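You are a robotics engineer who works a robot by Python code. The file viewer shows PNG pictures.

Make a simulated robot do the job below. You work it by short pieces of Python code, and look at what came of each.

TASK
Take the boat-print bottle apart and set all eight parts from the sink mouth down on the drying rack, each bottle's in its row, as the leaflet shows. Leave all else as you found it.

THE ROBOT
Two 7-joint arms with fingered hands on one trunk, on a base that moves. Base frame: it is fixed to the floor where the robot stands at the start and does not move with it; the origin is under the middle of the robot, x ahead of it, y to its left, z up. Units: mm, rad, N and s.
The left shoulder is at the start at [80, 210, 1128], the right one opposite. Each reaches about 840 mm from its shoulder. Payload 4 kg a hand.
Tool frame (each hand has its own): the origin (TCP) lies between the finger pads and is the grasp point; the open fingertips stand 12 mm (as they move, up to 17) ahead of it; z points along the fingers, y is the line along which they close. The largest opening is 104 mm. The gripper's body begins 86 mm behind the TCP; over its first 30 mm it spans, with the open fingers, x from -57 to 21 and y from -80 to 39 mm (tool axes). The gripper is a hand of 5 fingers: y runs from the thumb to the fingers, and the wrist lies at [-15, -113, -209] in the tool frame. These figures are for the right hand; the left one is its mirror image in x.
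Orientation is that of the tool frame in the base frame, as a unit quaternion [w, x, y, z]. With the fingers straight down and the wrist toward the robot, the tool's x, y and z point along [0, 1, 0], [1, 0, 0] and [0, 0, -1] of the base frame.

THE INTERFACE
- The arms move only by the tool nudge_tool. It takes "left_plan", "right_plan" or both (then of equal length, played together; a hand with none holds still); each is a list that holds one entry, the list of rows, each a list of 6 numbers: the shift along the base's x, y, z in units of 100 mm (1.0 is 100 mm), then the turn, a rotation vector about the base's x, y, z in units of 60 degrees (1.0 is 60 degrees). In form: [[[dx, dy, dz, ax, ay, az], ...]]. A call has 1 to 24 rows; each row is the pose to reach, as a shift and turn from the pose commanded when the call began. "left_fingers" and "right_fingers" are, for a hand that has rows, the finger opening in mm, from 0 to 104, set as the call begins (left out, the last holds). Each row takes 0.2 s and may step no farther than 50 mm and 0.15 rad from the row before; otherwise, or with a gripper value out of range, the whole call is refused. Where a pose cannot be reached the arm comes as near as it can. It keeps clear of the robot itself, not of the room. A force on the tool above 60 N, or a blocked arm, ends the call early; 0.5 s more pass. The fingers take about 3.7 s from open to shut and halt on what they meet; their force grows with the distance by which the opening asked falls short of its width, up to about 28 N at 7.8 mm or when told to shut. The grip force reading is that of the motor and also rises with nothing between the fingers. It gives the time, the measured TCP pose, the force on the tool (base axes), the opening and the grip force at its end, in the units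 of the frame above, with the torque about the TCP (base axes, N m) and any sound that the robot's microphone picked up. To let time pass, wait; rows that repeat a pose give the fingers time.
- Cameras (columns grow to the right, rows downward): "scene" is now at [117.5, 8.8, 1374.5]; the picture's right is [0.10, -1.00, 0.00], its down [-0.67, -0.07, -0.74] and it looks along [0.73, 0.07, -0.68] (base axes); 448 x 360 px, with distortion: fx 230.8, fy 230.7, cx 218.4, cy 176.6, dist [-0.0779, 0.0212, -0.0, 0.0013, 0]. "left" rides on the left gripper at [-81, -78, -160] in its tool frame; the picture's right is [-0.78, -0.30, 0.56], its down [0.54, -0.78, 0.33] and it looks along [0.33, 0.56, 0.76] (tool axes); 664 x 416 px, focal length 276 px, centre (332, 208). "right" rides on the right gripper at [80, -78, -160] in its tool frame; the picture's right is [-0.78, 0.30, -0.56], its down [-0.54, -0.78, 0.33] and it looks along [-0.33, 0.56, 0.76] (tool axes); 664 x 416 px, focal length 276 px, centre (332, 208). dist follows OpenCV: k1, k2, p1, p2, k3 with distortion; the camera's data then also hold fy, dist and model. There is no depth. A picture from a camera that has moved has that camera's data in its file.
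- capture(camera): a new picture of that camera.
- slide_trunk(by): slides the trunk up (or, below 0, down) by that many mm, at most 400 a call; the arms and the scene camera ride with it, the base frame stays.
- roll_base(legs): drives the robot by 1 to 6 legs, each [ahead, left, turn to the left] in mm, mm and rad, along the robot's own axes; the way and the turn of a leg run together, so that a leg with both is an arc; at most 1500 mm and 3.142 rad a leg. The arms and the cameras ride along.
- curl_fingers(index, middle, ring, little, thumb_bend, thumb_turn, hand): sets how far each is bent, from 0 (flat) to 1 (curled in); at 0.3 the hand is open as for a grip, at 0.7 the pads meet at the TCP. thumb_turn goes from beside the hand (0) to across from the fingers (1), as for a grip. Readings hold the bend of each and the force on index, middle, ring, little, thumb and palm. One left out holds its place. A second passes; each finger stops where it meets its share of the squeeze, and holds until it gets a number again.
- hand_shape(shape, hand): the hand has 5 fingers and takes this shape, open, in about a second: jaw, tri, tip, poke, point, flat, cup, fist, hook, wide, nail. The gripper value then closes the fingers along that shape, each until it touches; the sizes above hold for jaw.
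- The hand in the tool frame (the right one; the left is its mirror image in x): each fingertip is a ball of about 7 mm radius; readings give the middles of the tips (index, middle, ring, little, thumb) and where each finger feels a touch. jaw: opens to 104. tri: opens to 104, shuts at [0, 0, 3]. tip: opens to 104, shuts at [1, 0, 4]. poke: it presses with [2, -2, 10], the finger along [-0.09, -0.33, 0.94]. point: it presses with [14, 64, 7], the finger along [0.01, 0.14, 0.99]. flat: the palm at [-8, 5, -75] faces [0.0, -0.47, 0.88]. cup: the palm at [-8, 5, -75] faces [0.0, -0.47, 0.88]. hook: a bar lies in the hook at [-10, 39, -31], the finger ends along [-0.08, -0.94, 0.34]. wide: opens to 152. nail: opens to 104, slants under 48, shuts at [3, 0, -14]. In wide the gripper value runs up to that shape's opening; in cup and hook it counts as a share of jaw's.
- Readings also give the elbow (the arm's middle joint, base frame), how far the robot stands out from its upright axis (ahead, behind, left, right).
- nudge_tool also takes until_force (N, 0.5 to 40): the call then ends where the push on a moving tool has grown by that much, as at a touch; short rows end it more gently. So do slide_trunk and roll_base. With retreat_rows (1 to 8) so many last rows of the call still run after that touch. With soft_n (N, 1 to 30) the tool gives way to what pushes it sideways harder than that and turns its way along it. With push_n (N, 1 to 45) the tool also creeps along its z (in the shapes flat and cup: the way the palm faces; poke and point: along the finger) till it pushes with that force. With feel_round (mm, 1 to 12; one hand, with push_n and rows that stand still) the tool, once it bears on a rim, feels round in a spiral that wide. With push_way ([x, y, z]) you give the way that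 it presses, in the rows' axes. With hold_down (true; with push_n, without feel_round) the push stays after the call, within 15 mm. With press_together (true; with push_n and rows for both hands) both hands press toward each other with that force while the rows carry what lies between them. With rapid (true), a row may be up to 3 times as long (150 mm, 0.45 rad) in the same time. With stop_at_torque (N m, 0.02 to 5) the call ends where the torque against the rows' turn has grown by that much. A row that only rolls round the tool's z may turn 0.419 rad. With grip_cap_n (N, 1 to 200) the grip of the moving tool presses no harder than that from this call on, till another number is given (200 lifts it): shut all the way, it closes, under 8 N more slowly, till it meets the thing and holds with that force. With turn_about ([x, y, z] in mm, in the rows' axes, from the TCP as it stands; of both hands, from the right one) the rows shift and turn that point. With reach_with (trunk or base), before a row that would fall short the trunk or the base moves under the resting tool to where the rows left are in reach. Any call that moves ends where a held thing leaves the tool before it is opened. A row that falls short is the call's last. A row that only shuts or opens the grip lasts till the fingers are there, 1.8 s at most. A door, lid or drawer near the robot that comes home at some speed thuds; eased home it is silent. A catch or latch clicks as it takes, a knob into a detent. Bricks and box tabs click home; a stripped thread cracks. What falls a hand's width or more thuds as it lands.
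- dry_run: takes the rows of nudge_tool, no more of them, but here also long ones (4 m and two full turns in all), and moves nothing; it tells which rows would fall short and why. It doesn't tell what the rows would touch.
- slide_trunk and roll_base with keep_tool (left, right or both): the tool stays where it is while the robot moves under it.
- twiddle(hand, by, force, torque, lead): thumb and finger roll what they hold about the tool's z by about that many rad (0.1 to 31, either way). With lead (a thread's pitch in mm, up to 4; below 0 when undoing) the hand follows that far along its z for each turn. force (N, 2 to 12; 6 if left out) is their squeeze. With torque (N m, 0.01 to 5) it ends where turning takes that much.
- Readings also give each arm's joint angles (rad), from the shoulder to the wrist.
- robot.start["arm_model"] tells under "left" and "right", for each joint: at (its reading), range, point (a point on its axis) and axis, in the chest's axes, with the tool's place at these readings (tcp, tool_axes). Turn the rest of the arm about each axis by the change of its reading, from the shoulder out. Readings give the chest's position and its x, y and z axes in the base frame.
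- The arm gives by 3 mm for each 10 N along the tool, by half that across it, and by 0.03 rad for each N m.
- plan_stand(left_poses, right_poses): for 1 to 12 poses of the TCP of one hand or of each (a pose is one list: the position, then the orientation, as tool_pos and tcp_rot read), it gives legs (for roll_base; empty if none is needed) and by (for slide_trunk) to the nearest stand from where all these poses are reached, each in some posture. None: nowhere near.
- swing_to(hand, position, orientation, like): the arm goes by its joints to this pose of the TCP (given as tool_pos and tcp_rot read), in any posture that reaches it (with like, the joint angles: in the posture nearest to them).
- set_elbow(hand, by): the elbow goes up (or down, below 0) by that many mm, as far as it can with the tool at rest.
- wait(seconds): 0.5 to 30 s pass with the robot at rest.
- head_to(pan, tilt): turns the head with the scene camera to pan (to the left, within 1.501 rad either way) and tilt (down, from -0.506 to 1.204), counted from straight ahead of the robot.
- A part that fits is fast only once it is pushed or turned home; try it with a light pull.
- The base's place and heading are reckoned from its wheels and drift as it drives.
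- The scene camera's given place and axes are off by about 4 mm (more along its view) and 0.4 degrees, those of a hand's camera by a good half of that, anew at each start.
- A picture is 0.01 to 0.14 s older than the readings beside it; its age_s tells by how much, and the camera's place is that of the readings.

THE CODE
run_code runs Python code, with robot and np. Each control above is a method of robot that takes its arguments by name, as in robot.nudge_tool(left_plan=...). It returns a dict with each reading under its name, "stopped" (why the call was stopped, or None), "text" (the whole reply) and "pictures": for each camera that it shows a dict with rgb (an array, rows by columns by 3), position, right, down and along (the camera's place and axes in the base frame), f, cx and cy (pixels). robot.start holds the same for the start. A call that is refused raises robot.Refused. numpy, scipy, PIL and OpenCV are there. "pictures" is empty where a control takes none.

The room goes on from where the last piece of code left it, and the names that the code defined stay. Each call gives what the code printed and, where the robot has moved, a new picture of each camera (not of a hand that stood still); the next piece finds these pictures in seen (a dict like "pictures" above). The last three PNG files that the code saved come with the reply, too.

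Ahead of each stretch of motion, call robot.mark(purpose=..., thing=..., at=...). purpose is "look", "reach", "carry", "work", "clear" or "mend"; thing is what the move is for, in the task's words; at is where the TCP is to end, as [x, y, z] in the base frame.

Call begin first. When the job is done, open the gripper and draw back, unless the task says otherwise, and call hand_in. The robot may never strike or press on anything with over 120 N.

Request:
begin()

```text
The code runs in /workdir/runs/start0.
clock: 0.0
left_tool_pos: [514.9, 250.9, 1118.7]
left_tcp_rot: [0.0, 0.708, 0.706, -0.001]
left_ft_force: [1.0, -0.7, 0.7]
left_ft_torque: [-0.03, 0.01, 0.02]
left_finger_gap: 103.7
left_grip_force: 0.1
left_shape: jaw
left_bend: [0.3, 0.3, 0.3, 0.3, 0.3, 0.97]
left_finger forces: [0.1, 0.0, 0.0, 0.0, 0.0, 0.1]
left_fingertips: [[-6.0, 58.4, 3.2], [11.2, 59.0, 3.6], [28.4, 60.2, -0.3], [42.9, 57.1, -19.5], [0.3, -59.5, 2.1]]
left_joint angles: [0.688, 1.477, -0.613, 1.639, 0.969, -2.014, 0.506]
left_elbow: [301.1, 408.5, 1083.3]
right_tool_pos: [301.9, -367.1, 996.7]
right_tcp_rot: [-0.001, 0.707, 0.707, 0.0]
right_ft_force: [0.6, 0.7, -0.2]
right_ft_torque: [-0.05, -0.01, 0.01]
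right_finger_gap: 103.6
right_grip_force: 0.1
right_shape: jaw
right_bend: [0.3, 0.3, 0.3, 0.3, 0.3, 0.97]
right_finger forces: [0.1, 0.0, 0.1, 0.0, 0.0, 0.0]
right_fingertips: [[6.1, 58.0, 3.3], [-10.9, 58.7, 3.3], [-27.8, 59.3, 0.7], [-43.4, 56.1, -19.2], [-0.9, -59.6, 2.1]]
right_joint angles: [-0.204, 1.948, 1.325, 2.271, -1.445, -1.826, -2.042]
right_elbow: [351.0, -136.5, 1233.6]
trunk travel left (down, up): [-503.0, 337.0]
robot x, y, heading: [2.3, 0.9, 0.001]
stands out: [591.0, 270.0, 484.0, 430.0]
chest position: [2.8, -0.2, 1128.8]
chest axes: [[1.0, 0.0, -0.0026], [0.0, 1.0, -0.0004], [0.0026, 0.0004, 1.0]]
head pan, tilt: [0.098, 0.74]
at 0 s; pictures: scene, right, left
```

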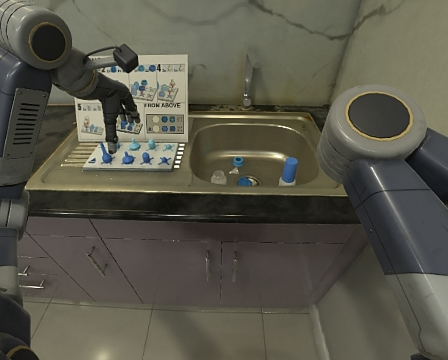

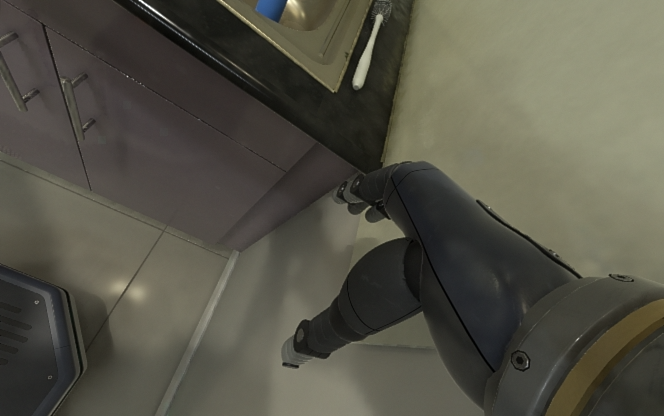

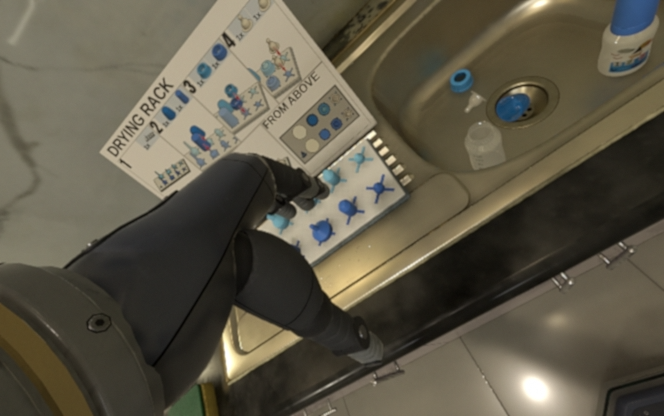

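```python
from PIL import Image
import cv2, json
print(robot.start.keys())
print(json.dumps(robot.start['arm_model'],default=str)[:3000])
P=robot.start['pictures']
for k,v in P.items(): print(k,{a:b for a,b in v.items() if a!='rgb'})
def crop(p,box,s,name):
    im=Image.fromarray(np.asarray(p['rgb']).astype(np.uint8)).crop(box)
    im=im.resize((int(im.width*s),int(im.height*s)),Image.LANCZOS); im.save(name)
crop(P['scene'],(60,40,330,210),5,'a.png')
crop(P['left'],(90,0,430,280),4,'b.png')
crop(P['left'],(400,0,664,200),5,'c.png')
```

```text
dict_keys(['stopped', 'text', 'clock', 'left_tool_pos', 'left_tcp_rot', 'left_ft_force', 'left_ft_torque', 'left_finger_gap', 'left_grip_force', 'left_shape', 'left_bend', 'left_finger forces', 'left_fingertips', 'left_joint angles', 'left_elbow', 'right_tool_pos', 'right_tcp_rot', 'right_ft_force', 'right_ft_torque', 'right_finger_gap', 'right_grip_force', 'right_shape', 'right_bend', 'right_finger forces', 'right_fingertips', 'right_joint angles', 'right_elbow', 'trunk travel left (down, up)', 'robot x, y, heading', 'stands out', 'chest position', 'chest axes', 'head pan, tilt', 'pictures', 'arm_model'])
{"left": {"at": [0.68731, 1.47585, -0.61261, 1.63869, 0.96936, -2.01428, 0.50597], "range": [[-1.8675, 1.8675], [-1.15192, 2.16421], [-2.56563, 2.56563], [0.03491, 2.56563], [-2.86234, 2.86234], [-2.00713, 2.00713], [-3.00197, 3.00197]], "point": [[76.9, 209.5, 70.4], [77.0, 209.6, 0.4], [146.3, 266.4, -8.0], [299.5, 407.0, -43.7], [319.0, 352.9, 35.7], [394.4, 263.7, 203.0], [436.8, 263.6, 147.2]], "axis": [[-0.0026, -0.0004, 1.0], [0.6344, -0.773, 0.0014], [-0.7697, -0.6316, 0.0926], [0.4784, -0.6668, -0.5714], [-0.3695, 0.4375, -0.8198], [-0.3861, -0.8748, -0.2928], [-0.605, 0.0005, 0.7962]], "slides": [false, false, false, false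, false, false, false], "tcp": [508.7, 248.5, -5.8], "tool_axes": [[0.0003, 1.0, -0.0005], [1.0, -0.0003, 0.004], [0.004, -0.0005, -1.0]]}, "right": {"at": [-0.20455, 1.94796, 1.32436, 2.27015, -1.44566, -1.82614, -2.04273], "range": [[-1.8675, 1.8675], [-1.15192, 2.16421], [-2.56563, 2.56563], [0.03491, 2.56563], [-2.86234, 2.86234], [-2.00713, 2.00713], [-3.00197, 3.00197]], "point": [[76.9, -210.5, 70.2], [77.0, -210.4, 0.2], [158.9, -193.4, 33.6], [347.7, -134.5, 106.9], [284.1, -207.7, 92.1], [181.6, -383.5, 78.8], [224.0, -383.5, 23.0]], "axis": [[0.0026, 0.0004, -1.0], [0.2031, -0.9792, 0.0002], [0.9094, 0.1887, 0.3708], [0.4016, -0.1659, -0.9006], [-0.5024, -0.8622, -0.0652], [-0.7096, 0.4542, -0.5387], [0.6049, 0.0007, -0.7963]], "slides": [false, false, false, false, false, false, false], "tcp": [295.9, -368.4, -130.0], "tool_axes": [[-0.0007, 1.0, 0.0003], [1.0, 0.0007, 0.0039], [0.0039, 0.0003, -1.0]]}}
scene {'position': array([ 117.5,    8.8, 1374.5]), 'right': array([ 9.840e-02, -9.951e-01,  1.000e-04]), 'down': array([-0.673 , -0.0667, -0.7366]), 'along': array([ 0.7331,  0.0724, -0.6763]), 'f': 230.8, 'cx': 218.4, 'cy': 176.6, 'fy': 230.7, 'dist': array([-0.0779,  0.0212, -0.    ,  0.0013,  0.    ]), 'model': 'radial', 'age_s': 0.089}
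right {'position': array([ 222.9, -287.3, 1156.6]), 'right': array([ 0.2963, -0.776 ,  0.5568]), 'down': array([-0.7779, -0.5343, -0.3308]), 'along': array([ 0.5542, -0.3351, -0.7619]), 'f': 275.9, 'cx': 332.0, 'cy': 208.0, 'age_s': 0.095}
left {'position': array([ 435.5,  168.7, 1278.5]), 'right': array([-0.2974, -0.7762, -0.5561]), 'down': array([-0.7772,  0.535 , -0.3313]), 'along': array([ 0.5546,  0.3336, -0.7623]), 'f': 275.9, 'cx': 332.0, 'cy': 208.0, 'age_s': 0.08}
at 0 s; pictures: a.png, b.png, c.png
```

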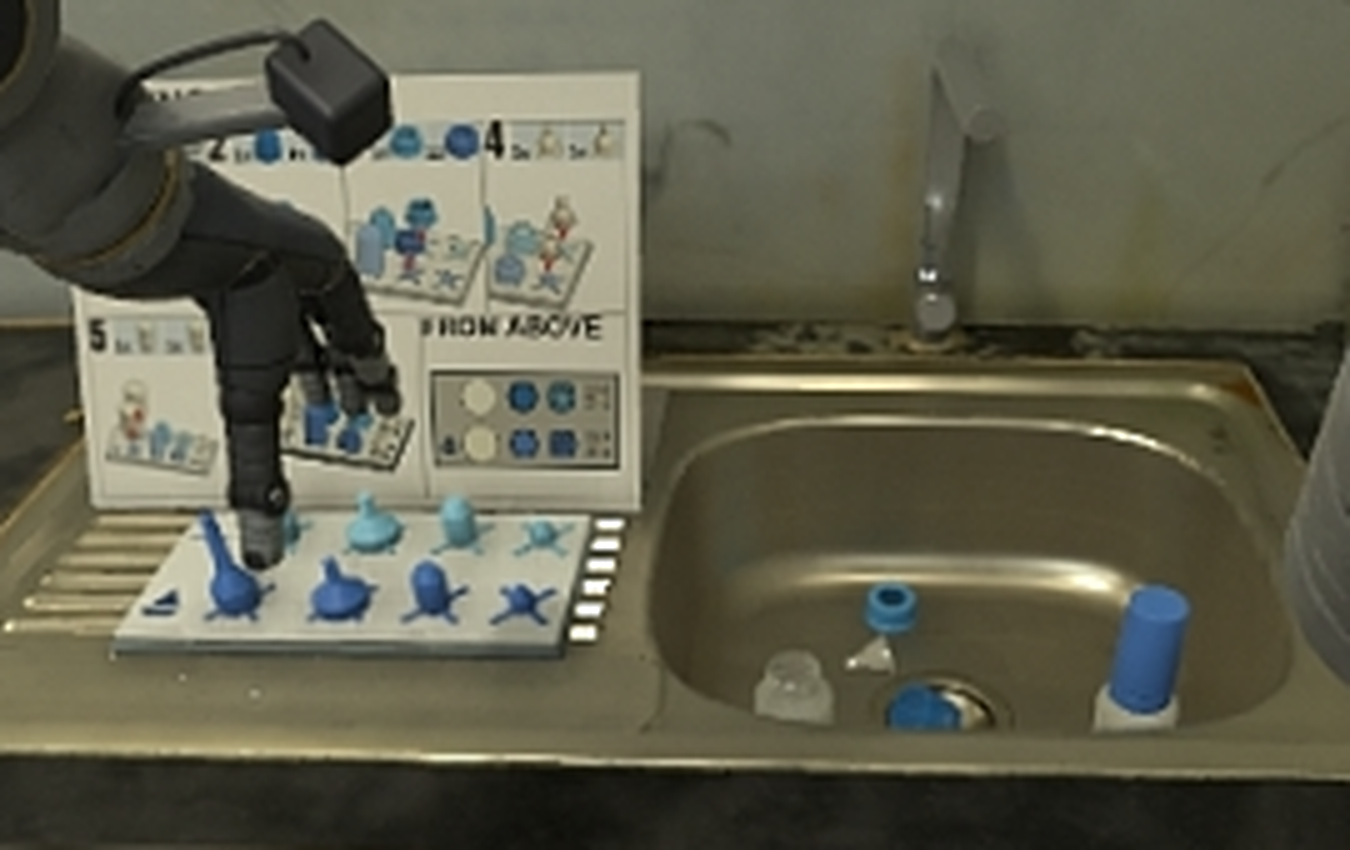

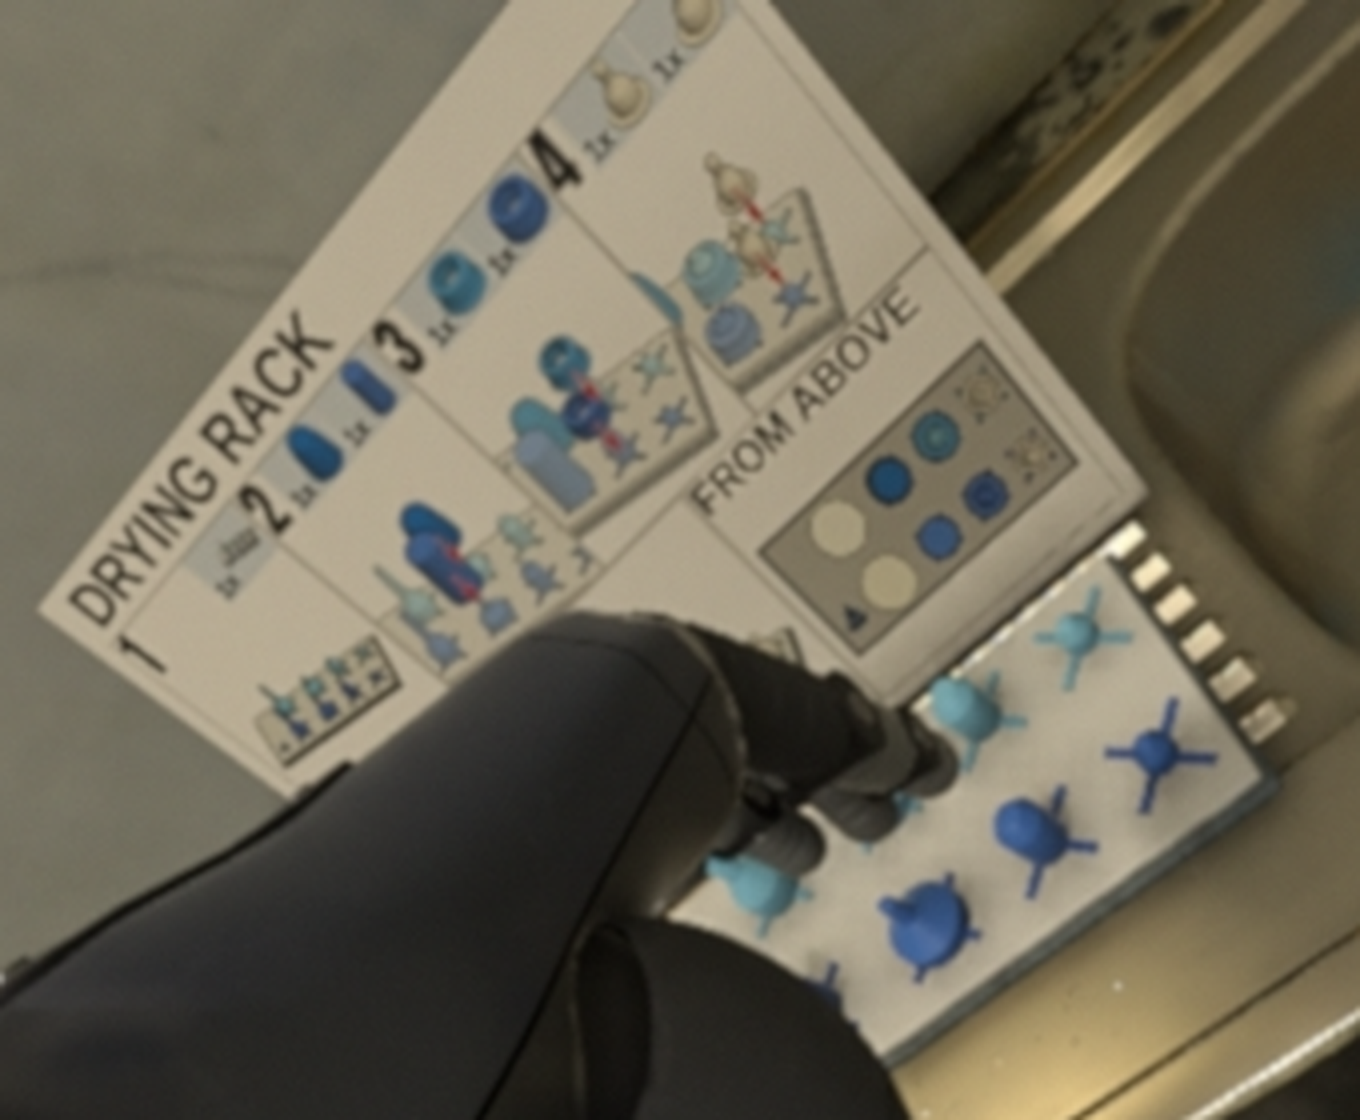

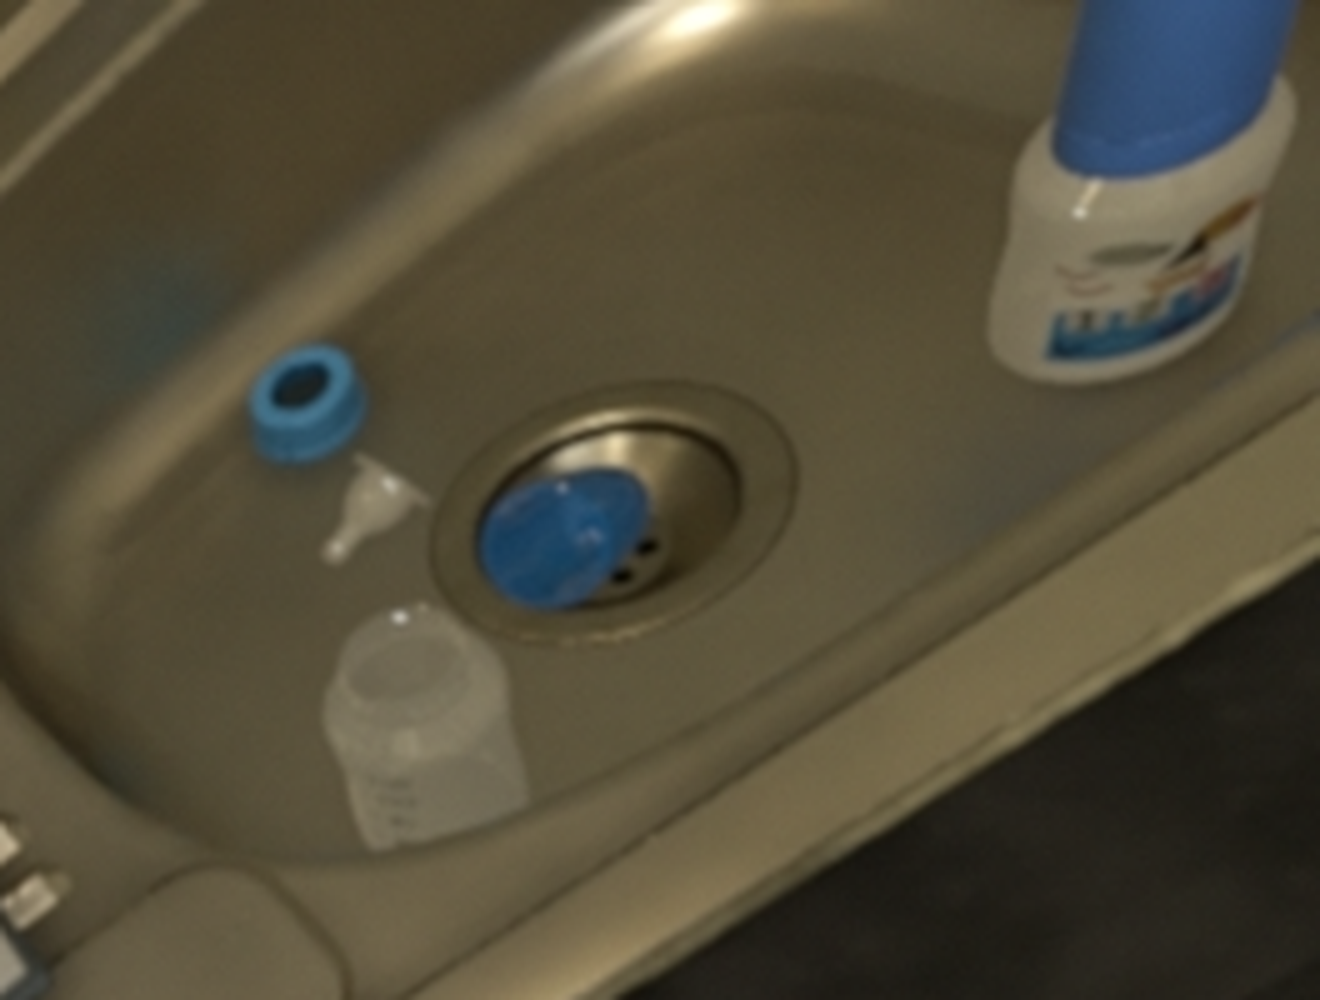

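```python
from scipy.spatial.transform import Rotation as Rot
import time
def cap(cam,n=1):
    acc=None
    for i in range(n):
        r=robot.capture(camera=cam); p=r['pictures'][cam]
        a=np.asarray(p['rgb']).astype(float)
        acc=a if acc is None else acc+a
    p=dict(p); p['rgb']=acc/n
    return p
def ray(p,u,v):
    fx=p['f']; fy=p.get('fy',fx)
    if 'dist' in p:
        K=np.array([[fx,0,p['cx']],[0,fy,p['cy']],[0,0,1.]])
        x,y=cv2.undistortPoints(np.array([[[u,v]]],float),K,np.array(p['dist'],float))[0,0]
    else: x,y=(u-p['cx'])/fx,(v-p['cy'])/fy
    d=p['along']+x*p['right']+y*p['down']
    return np.array(p['position'],float),d/np.linalg.norm(d)
def proj(p,X):
    X=np.atleast_2d(np.array(X,float))-p['position']
    z=X@p['along']; x=X@p['right']/z; y=X@p['down']/z
    if 'dist' in p:
        k1,k2,p1,p2,k3=p['dist']; r2=x*x+y*y; s=1+k1*r2+k2*r2*r2+k3*r2**3
        x,y=x*s+2*p1*x*y+p2*(r2+2*x*x), y*s+p1*(r2+2*y*y)+2*p2*x*y
    return np.stack([p['cx']+p['f']*x,p['cy']+p.get('fy',p['f'])*y],-1)
def onz(p,u,v,z):
    o,d=ray(p,u,v); return o+d*(z-o[2])/d[2]
def tri(*obs):
    A=np.zeros((3,3));b=np.zeros(3);R=[]
    for p,u,v in obs:
        o,d=ray(p,u,v); M=np.eye(3)-np.outer(d,d); A+=M;b+=M@o;R.append((M,o))
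    X=np.linalg.solve(A,b)
    return X.round(1),[round(float(np.linalg.norm(M@(X-o))),1) for M,o in R]
from PIL import ImageDraw
def view(p,box,s,name,gam=1.0,grid=10,pts=None,lines=None,gain=1.0):
    a=np.clip(np.asarray(p['rgb']).astype(float)*gain/255,0,1)**gam*255
    x0,y0,x1,y1=box
    a=a[y0:y1,x0:x1]
    a=cv2.resize(a,None,fx=s,fy=s,interpolation=cv2.INTER_CUBIC)
    im=Image.fromarray(np.clip(a,0,255).astype(np.uint8)); d=ImageDraw.Draw(im)
    T=lambda u,v:((u-x0+.5)*s,(v-y0+.5)*s)
    if grid:
        for u in range(-(-x0//grid)*grid,x1,grid):
            X=T(u,0)[0]; d.line([X,0,X,8],fill=(255,255,0)); d.text((X+2,8),str(u),fill=(255,255,0))
            for v in range(-(-y0//grid)*grid,y1,grid):
                Y=T(u,v)[1]; d.point([(X,Y),(X+1,Y),(X,Y+1),(X-1,Y),(X,Y-1)],fill=(255,255,0))
        for v in range(-(-y0//grid)*grid,y1,grid):
            Y=T(0,v)[1]; d.line([0,Y,8,Y],fill=(255,255,0)); d.text((10,Y-5),str(v),fill=(255,255,0))
    if pts is not None:
        for u,v in proj(p,pts):
            X,Y=T(u,v); d.ellipse([X-2,Y-2,X+2,Y+2],fill=(255,0,0))
    if lines is not None:
        for L in lines:
            d.line([T(u,v) for u,v in proj(p,L)],fill=(255,0,0))
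    im.save(name); return im
t=time.time()
S0=cap('scene',8);L0=cap('left',8);R0=cap('right',4)
print(time.time()-t)
view(S0,(70,120,200,185),10,'a.png',gam=.8)
view(S0,(190,135,320,200),10,'b.png',gam=.7)
view(L0,(250,120,430,280),7,'c.png',gam=.8)
```

```text
6.992936134338379
at 0 s; pictures: a.png, b.png, c.png
```

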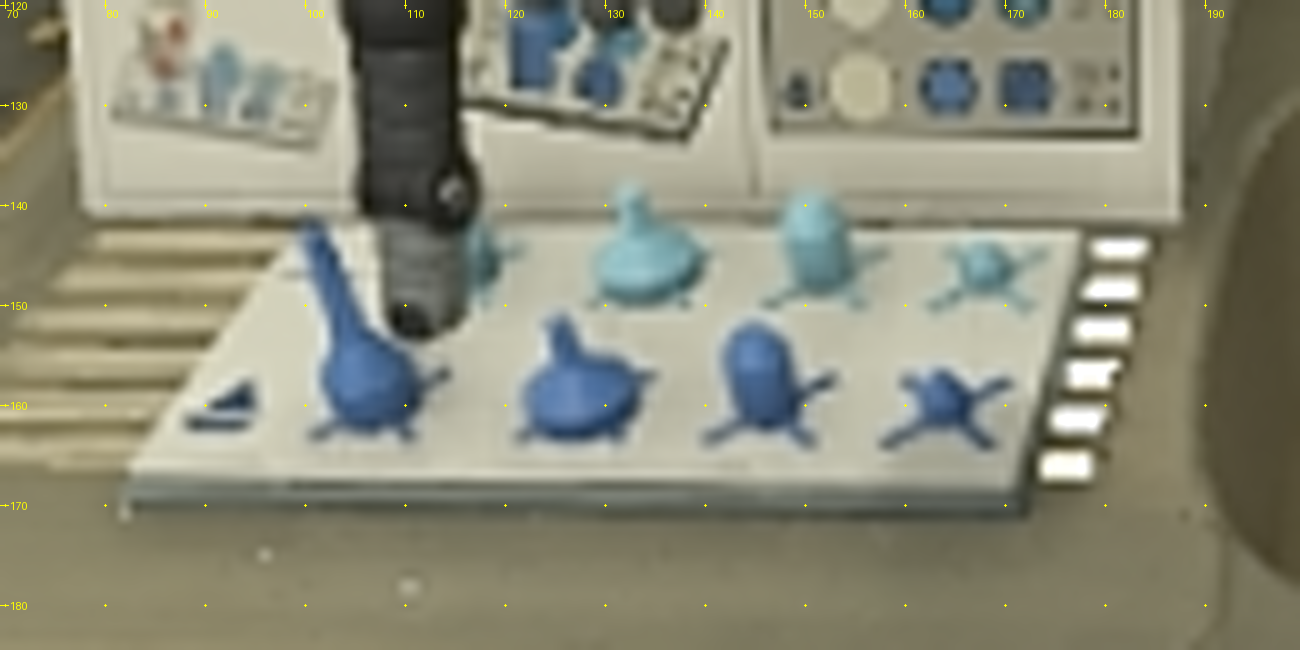

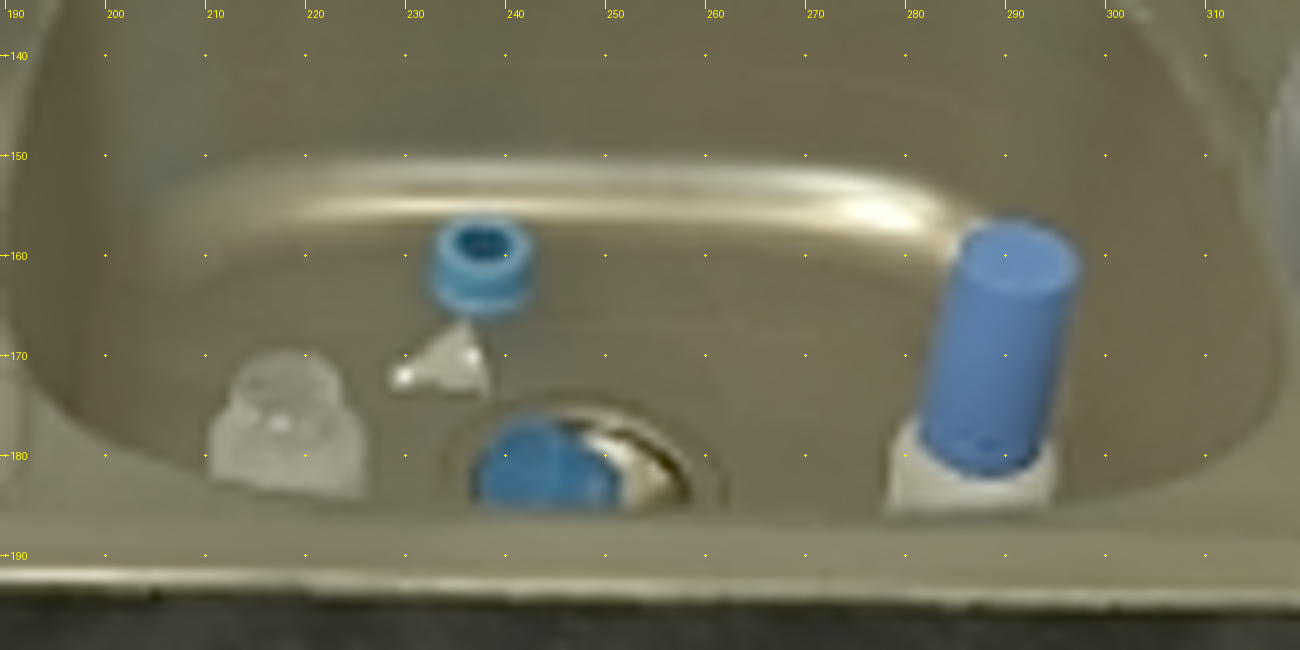

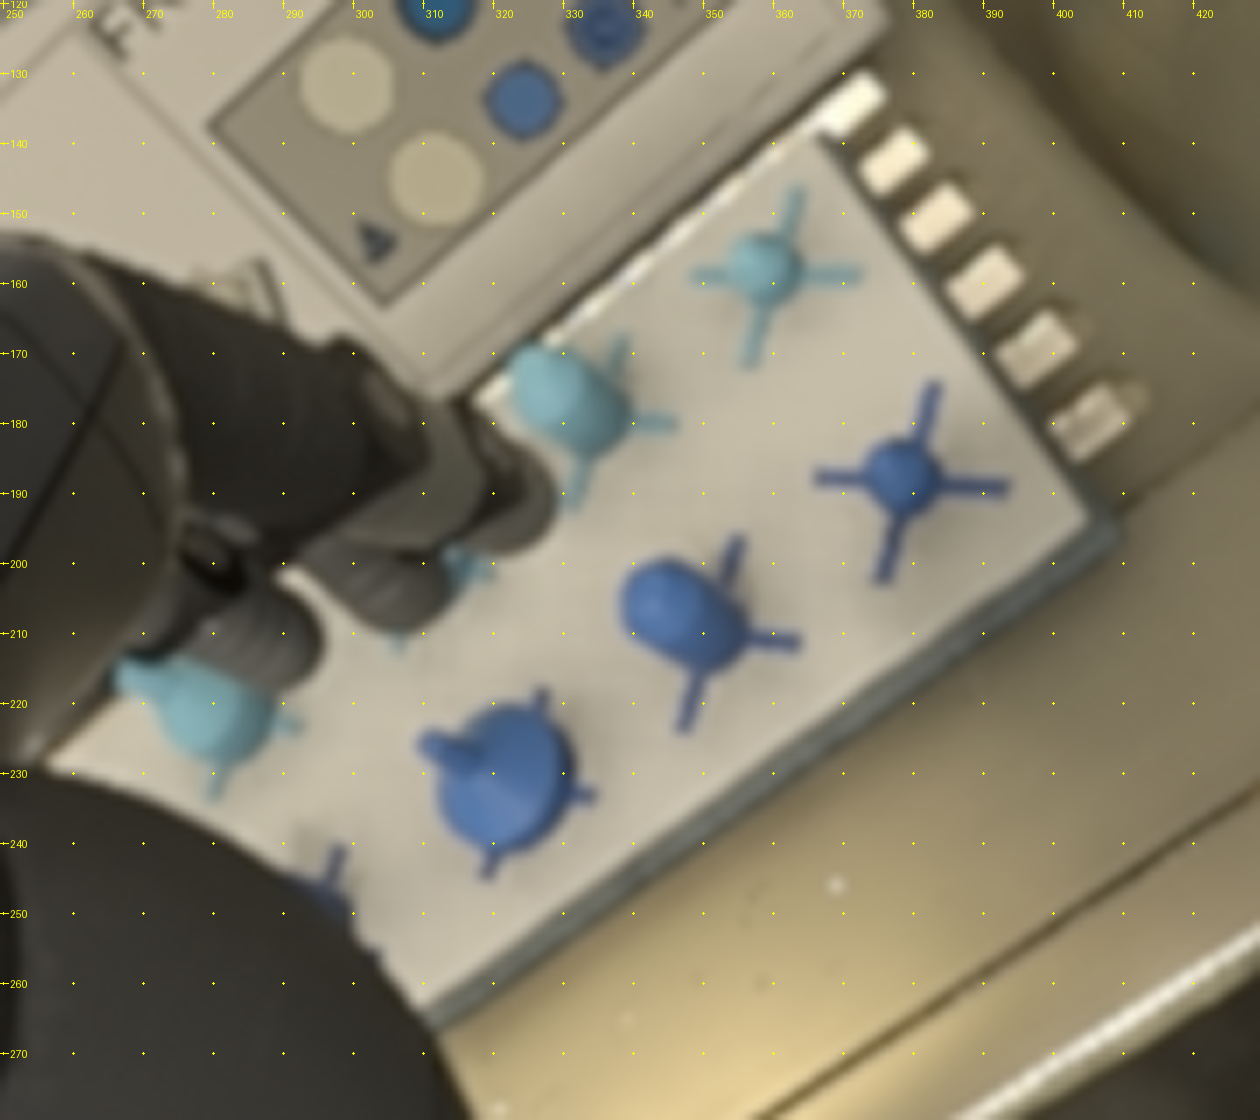

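```python
view(L0,(430,0,664,190),6,'a.png',gam=.7)
print('rack FR corner',tri((S0,172.0,168.2),(L0,405,193.6)))
print('rack BR corner',tri((S0,177.6,142.8),(L0,365.7,139)))
print('teat peg F', tri((S0,158,163.9),(L0,375.6,202.3)), tri((S0,168.6,164),(L0,393.3,189.2)),tri((S0,170.2,157.8),(L0,383,174.5)),tri((S0,160,157.3),(L0,366,187.7)))
print('teat peg B', tri((S0,162.7,150.2),(L0,356.5,171.7)), tri((S0,172.5,150.5),(L0,372.3,158.8)))
print('ring top',tri((S0,237.9,158.8),(L0,459.7,76.4)))
print('teat tip',tri((S0,229.7,172),(L0,466.8,109.6)))
print('bottle mouth',tri((S0,218,173),(L0,480.5,132)))
print('leaflet BR',tri((S0,187.7,141.5),(L0,376.7,122.7)))
print('leaflet from above BR',tri((S0,183.2,133),(L0,359,115)))
print('leaflet from above BL',tri((S0,146.6,132.7),(L0,304.7,163.4)))
print('leaflet from above TR',tri((S0,183.3,114),(L0,335.3,85)))
view(R0,(200,0,440,110),5,'b.png',gam=.7)
```

```text
rack FR corner (array([654.3, 210.3, 901.5]), [0.9, 0.9])
rack BR corner (array([789. , 221.5, 907. ]), [0.8, 0.8])
teat peg F (array([666.3, 257.4, 906.3]), [0.6, 0.6]) (array([668.1, 222.8, 907.2]), [0.6, 0.6]) (array([703.7, 226.4, 904.8]), [1.3, 1.3]) (array([700.4, 260.8, 906.5]), [0.6, 0.6])
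teat peg B (array([740.9, 263.3, 906. ]), [0.5, 0.5]) (array([743.8, 228.9, 905.3]), [1.0, 1.0])
ring top (array([907.7,   1.1, 759.6]), [2.0, 2.0])
teat tip (array([834.8,  31.8, 744.1]), [1.3, 1.3])
bottle mouth (array([702.5,  67.5, 852. ]), [0.6, 0.6])
leaflet BR (array([814.1, 190.7, 897.6]), [0.6, 0.6])
leaflet from above BR (array([832. , 208.5, 922.4]), [1.2, 1.2])
leaflet from above BL (array([823.3, 346.3, 921. ]), [0.6, 0.6])
leaflet from above TR (array([863.3, 209.8, 982.1]), [0.3, 0.3])
at 0 s; pictures: a.png, b.png
```

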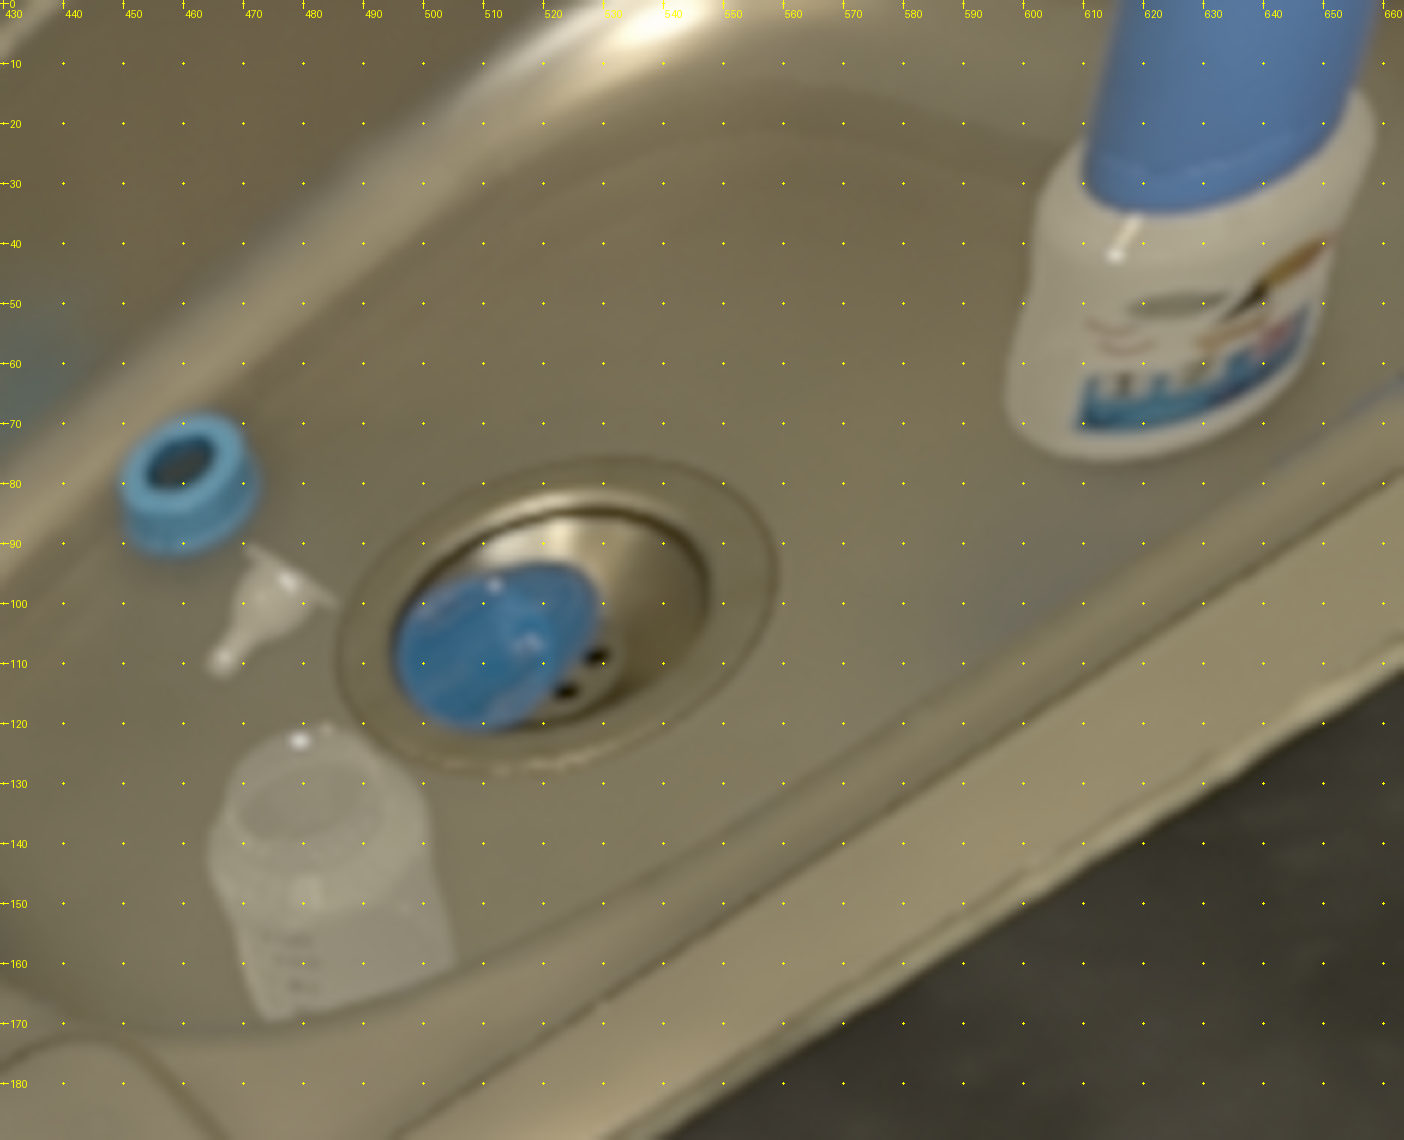

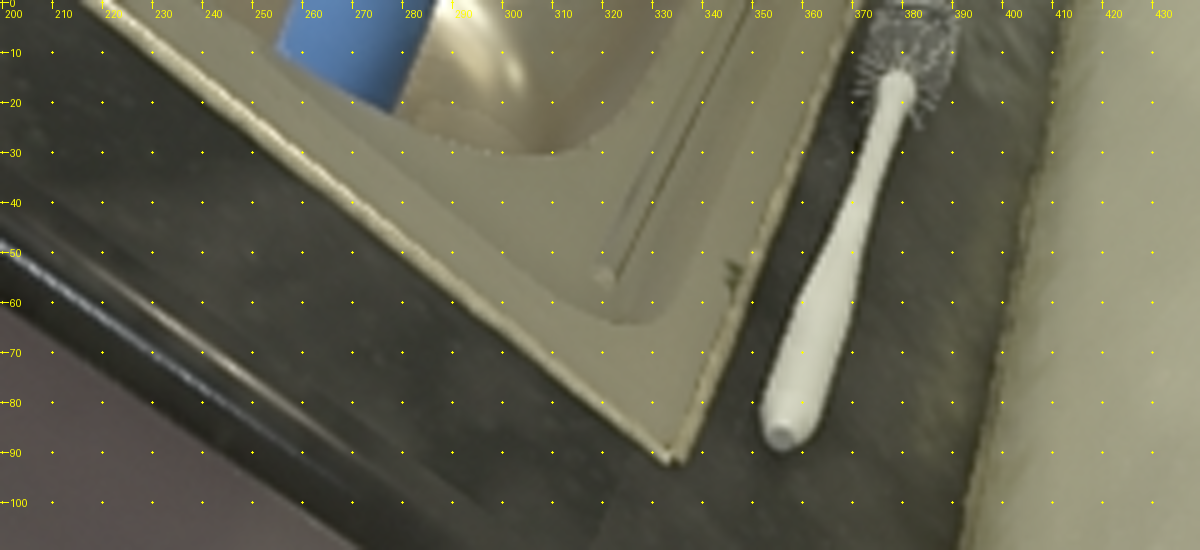

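```python
def rect(p,O,U,V,w,h,s,name,gam=.8):
    a,b=np.meshgrid(np.arange(int(w*s))/s,np.arange(int(h*s))/s)
    X=np.array(O)+a[...,None]*np.array(U)+b[...,None]*np.array(V)
    uv=proj(p,X.reshape(-1,3)).reshape(*a.shape,2).astype(np.float32)
    im=cv2.remap(np.asarray(p['rgb']).astype(np.float32),uv[...,0],uv[...,1],cv2.INTER_CUBIC)
    im=Image.fromarray((np.clip(im/255,0,1)**gam*255).astype(np.uint8))
    if name: im.save(name)
    return im
def top(p,z,x0,x1,y0,y1,s,name,grid=50,gam=.75):
    im=rect(p,[x1,y1,z],[0,-1,0],[-1,0,0],y1-y0,x1-x0,s,None,gam); d=ImageDraw.Draw(im)
    for x in range(-(-x0//grid)*grid,x1,grid):
        d.text((2,(x1-x)*s-5),str(x),fill=(255,255,0))
        for y in range(-(-y0//grid)*grid,y1,grid):
            X,Y=(y1-y)*s,(x1-x)*s
            d.line([X-3,Y,X+3,Y],fill=(255,255,0));d.line([X,Y-3,X,Y+3],fill=(255,255,0))
    for y in range(-(-y0//grid)*grid,y1,grid): d.text(((y1-y)*s-8,2),str(y),fill=(255,255,0))
    im.save(name); return im
U=np.array([832,208.5,922.4])-np.array([823.3,346.3,922.4]);U/=np.linalg.norm(U)
V=np.array([832,208.5,922.4])-np.array([863.3,209.8,982.1]);V-=U*(V@U);V/=np.linalg.norm(V)
O=np.array([814.1,190.7,897.6])-U*450-V*340
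rect(L0,O,U,V,470,350,3,'a.png');rect(S0,O,U,V,470,350,3,'b.png')
top(S0,897,450,1200,-500,700,1.15,'c.png')
print(U,V)
```

```text
[ 0.06300952 -0.99801293  0.        ] [-0.46364582 -0.02927227 -0.88553695]
at 0 s; pictures: a.png, b.png, c.png
```

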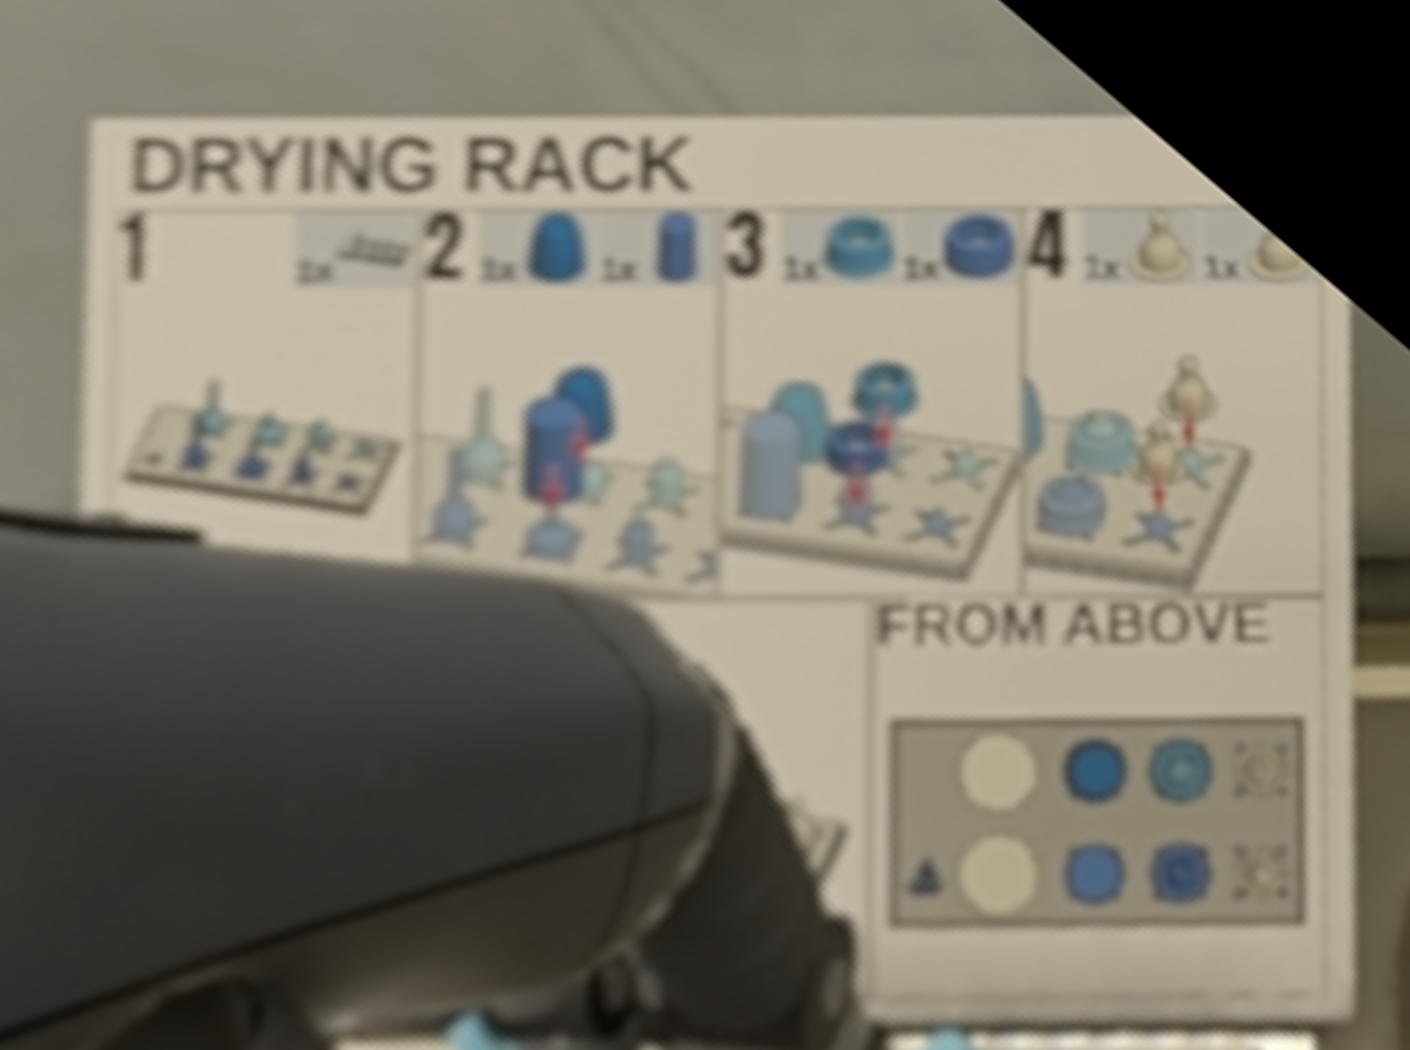

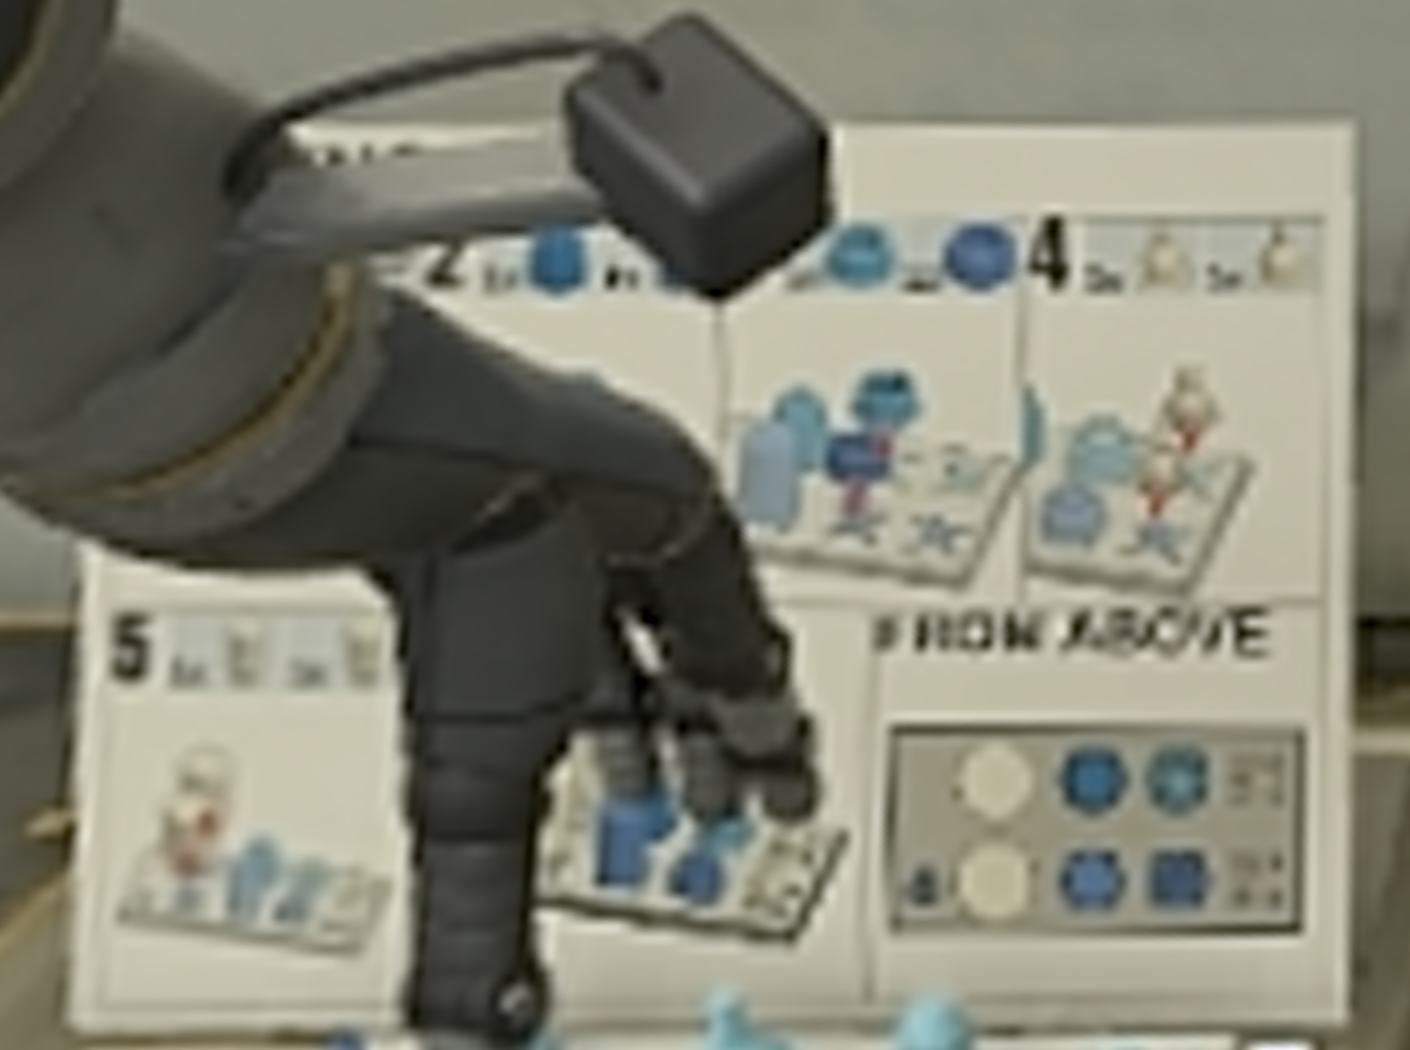

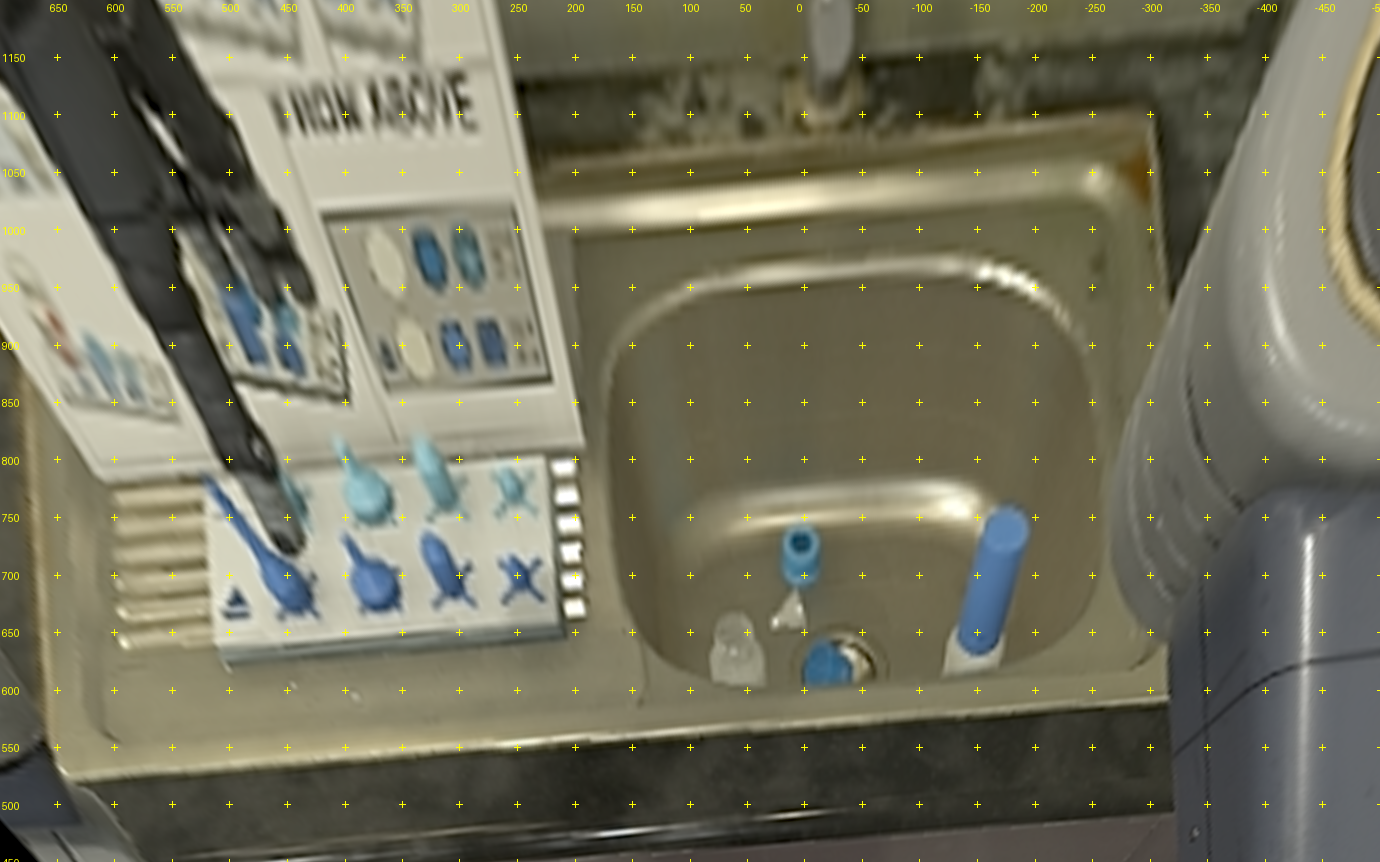

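```python
print('wall/counter',onz(R0,392,105,895),onz(R0,412,0,895),onz(R0,381,168,895))
print('counter front',onz(R0,200,48,895),onz(R0,292,109,895))
print('floor corner',onz(R0,236,251,0),'wall floor',onz(R0,165,415,0),onz(R0,200,330,0),'cab floor',onz(R0,0,152,0),onz(R0,91,190,0))
print('scene cab floor',onz(S0,152,308,0),onz(S0,308,311,0))
print('handle',tri((S0,207.5,252),(R0,-5,40)),tri((S0,235,253),(R0,64,79)),tri((S0,233,281),(R0,81,141)))
for z in (150,250,330): print('base',z,onz(R0,66,290,z),onz(R0,87,360,z),onz(R0,0,265,z))
print('sink corner',onz(R0,334,92,897))
AM=robot.start['arm_model']
def FK(side,q,full=False):
    m=AM[side]; Rm=np.eye(3); t=np.zeros(3); pts=[];axs=[]
    for i in range(7):
        p=np.array(m['point'][i]); a=np.array(m['axis'][i]); a=a/np.linalg.norm(a)
        pts.append(Rm@p+t);axs.append(Rm@a)
        th=q[i]-m['at'][i]; K=np.array([[0,-a[2],a[1]],[a[2],0,-a[0]],[-a[1],a[0],0]])
        Ri=np.eye(3)+np.sin(th)*K+(1-np.cos(th))*K@K
        t=t+Rm@(p-Ri@p); Rm=Rm@Ri
    P=Rm@np.array(m['tcp'])+t; Rt=Rm@np.array(m['tool_axes']).T
    return (P,Rt,np.array(pts),np.array(axs)) if full else (P,Rt)
for s in ('left','right'):
    P_,R_,pts,axs=FK(s,np.zeros(7),True); print(s,P_.round(),R_.round(2),pts.round(),axs.round(2))
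view(R0,(0,0,664,416),2,'a.png',gam=.6,grid=50)
view(S0,(0,0,448,360),3,'b.png',gam=.6,grid=20)
```

```text
wall/counter [ 682.59116718 -441.22570869  895.        ] [1136.90282918 -404.51676243  895.        ] [ 528.96839002 -455.49875576  895.        ]
counter front [ 492.97716508 -179.08386754  895.        ] [ 508.51168848 -298.45705981  895.        ]
floor corner [ 601.6940261  -457.66913249    0.        ] wall floor [  43.64299068 -515.90737706    0.        ] [ 290.31365928 -484.33569019    0.        ] cab floor [524.21164525 311.97381611   0.        ] [549.25552801  68.72429004   0.        ]
scene cab floor [499.739239   416.65250422   0.        ] [ 567.3394575  -441.43428962    0.        ]
handle (array([494. ,  83. , 671.7]), [9.5, 9.5]) (array([494.4,  -7.7, 681.1]), [9.2, 9.2]) (array([486.4, -10.2, 499.7]), [1.6, 1.6])
base 150 [ 249.79936431 -104.10205142  150.        ] [ 126.70372252 -245.57499918  150.        ] [247.68525189  40.3273642  150.        ]
base 250 [ 247.12706506 -122.30172841  250.        ] [ 136.26027701 -249.72014133  250.        ] [245.22297771   7.77944406 250.        ]
base 330 [ 244.98922565 -136.86147     330.        ] [ 143.9055206  -253.03625504  330.        ] [243.25315836 -18.25889206 330.        ]
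sink corner [ 593.52065877 -336.00077516  897.        ]
left [  44.  195. -835.] [[ 0.   0.8 -0.6]
 [ 1.  -0.   0. ]
 [ 0.  -0.6 -0.8]] [[  77.  210.   70.]
 [  77.  210.    0.]
 [  77.  210.  -90.]
 [  58.  210. -300.]
 [  78.  210. -396.]
 [  79.  210. -600.]
 [  79.  210. -670.]] [[-0. -0.  1.]
 [-0. -1. -0.]
 [-0. -0.  1.]
 [-0. -1. -0.]
 [-0. -0.  1.]
 [-0. -1. -0.]
 [-0. -0.  1.]]
right [  44. -195. -835.] [[ 0.   0.8 -0.6]
 [ 1.  -0.   0. ]
 [ 0.  -0.6 -0.8]] [[  77. -210.   70.]
 [  77. -210.    0.]
 [  77. -210.  -90.]
 [  58. -210. -300.]
 [  78. -210. -396.]
 [  79. -210. -600.]
 [  79. -210. -670.]] [[ 0.  0. -1.]
 [-0. -1. -0.]
 [ 0.  0. -1.]
 [-0. -1. -0.]
 [ 0.  0. -1.]
 [-0. -1. -0.]
 [ 0.  0. -1.]]
at 0 s; pictures: a.png, b.png
```

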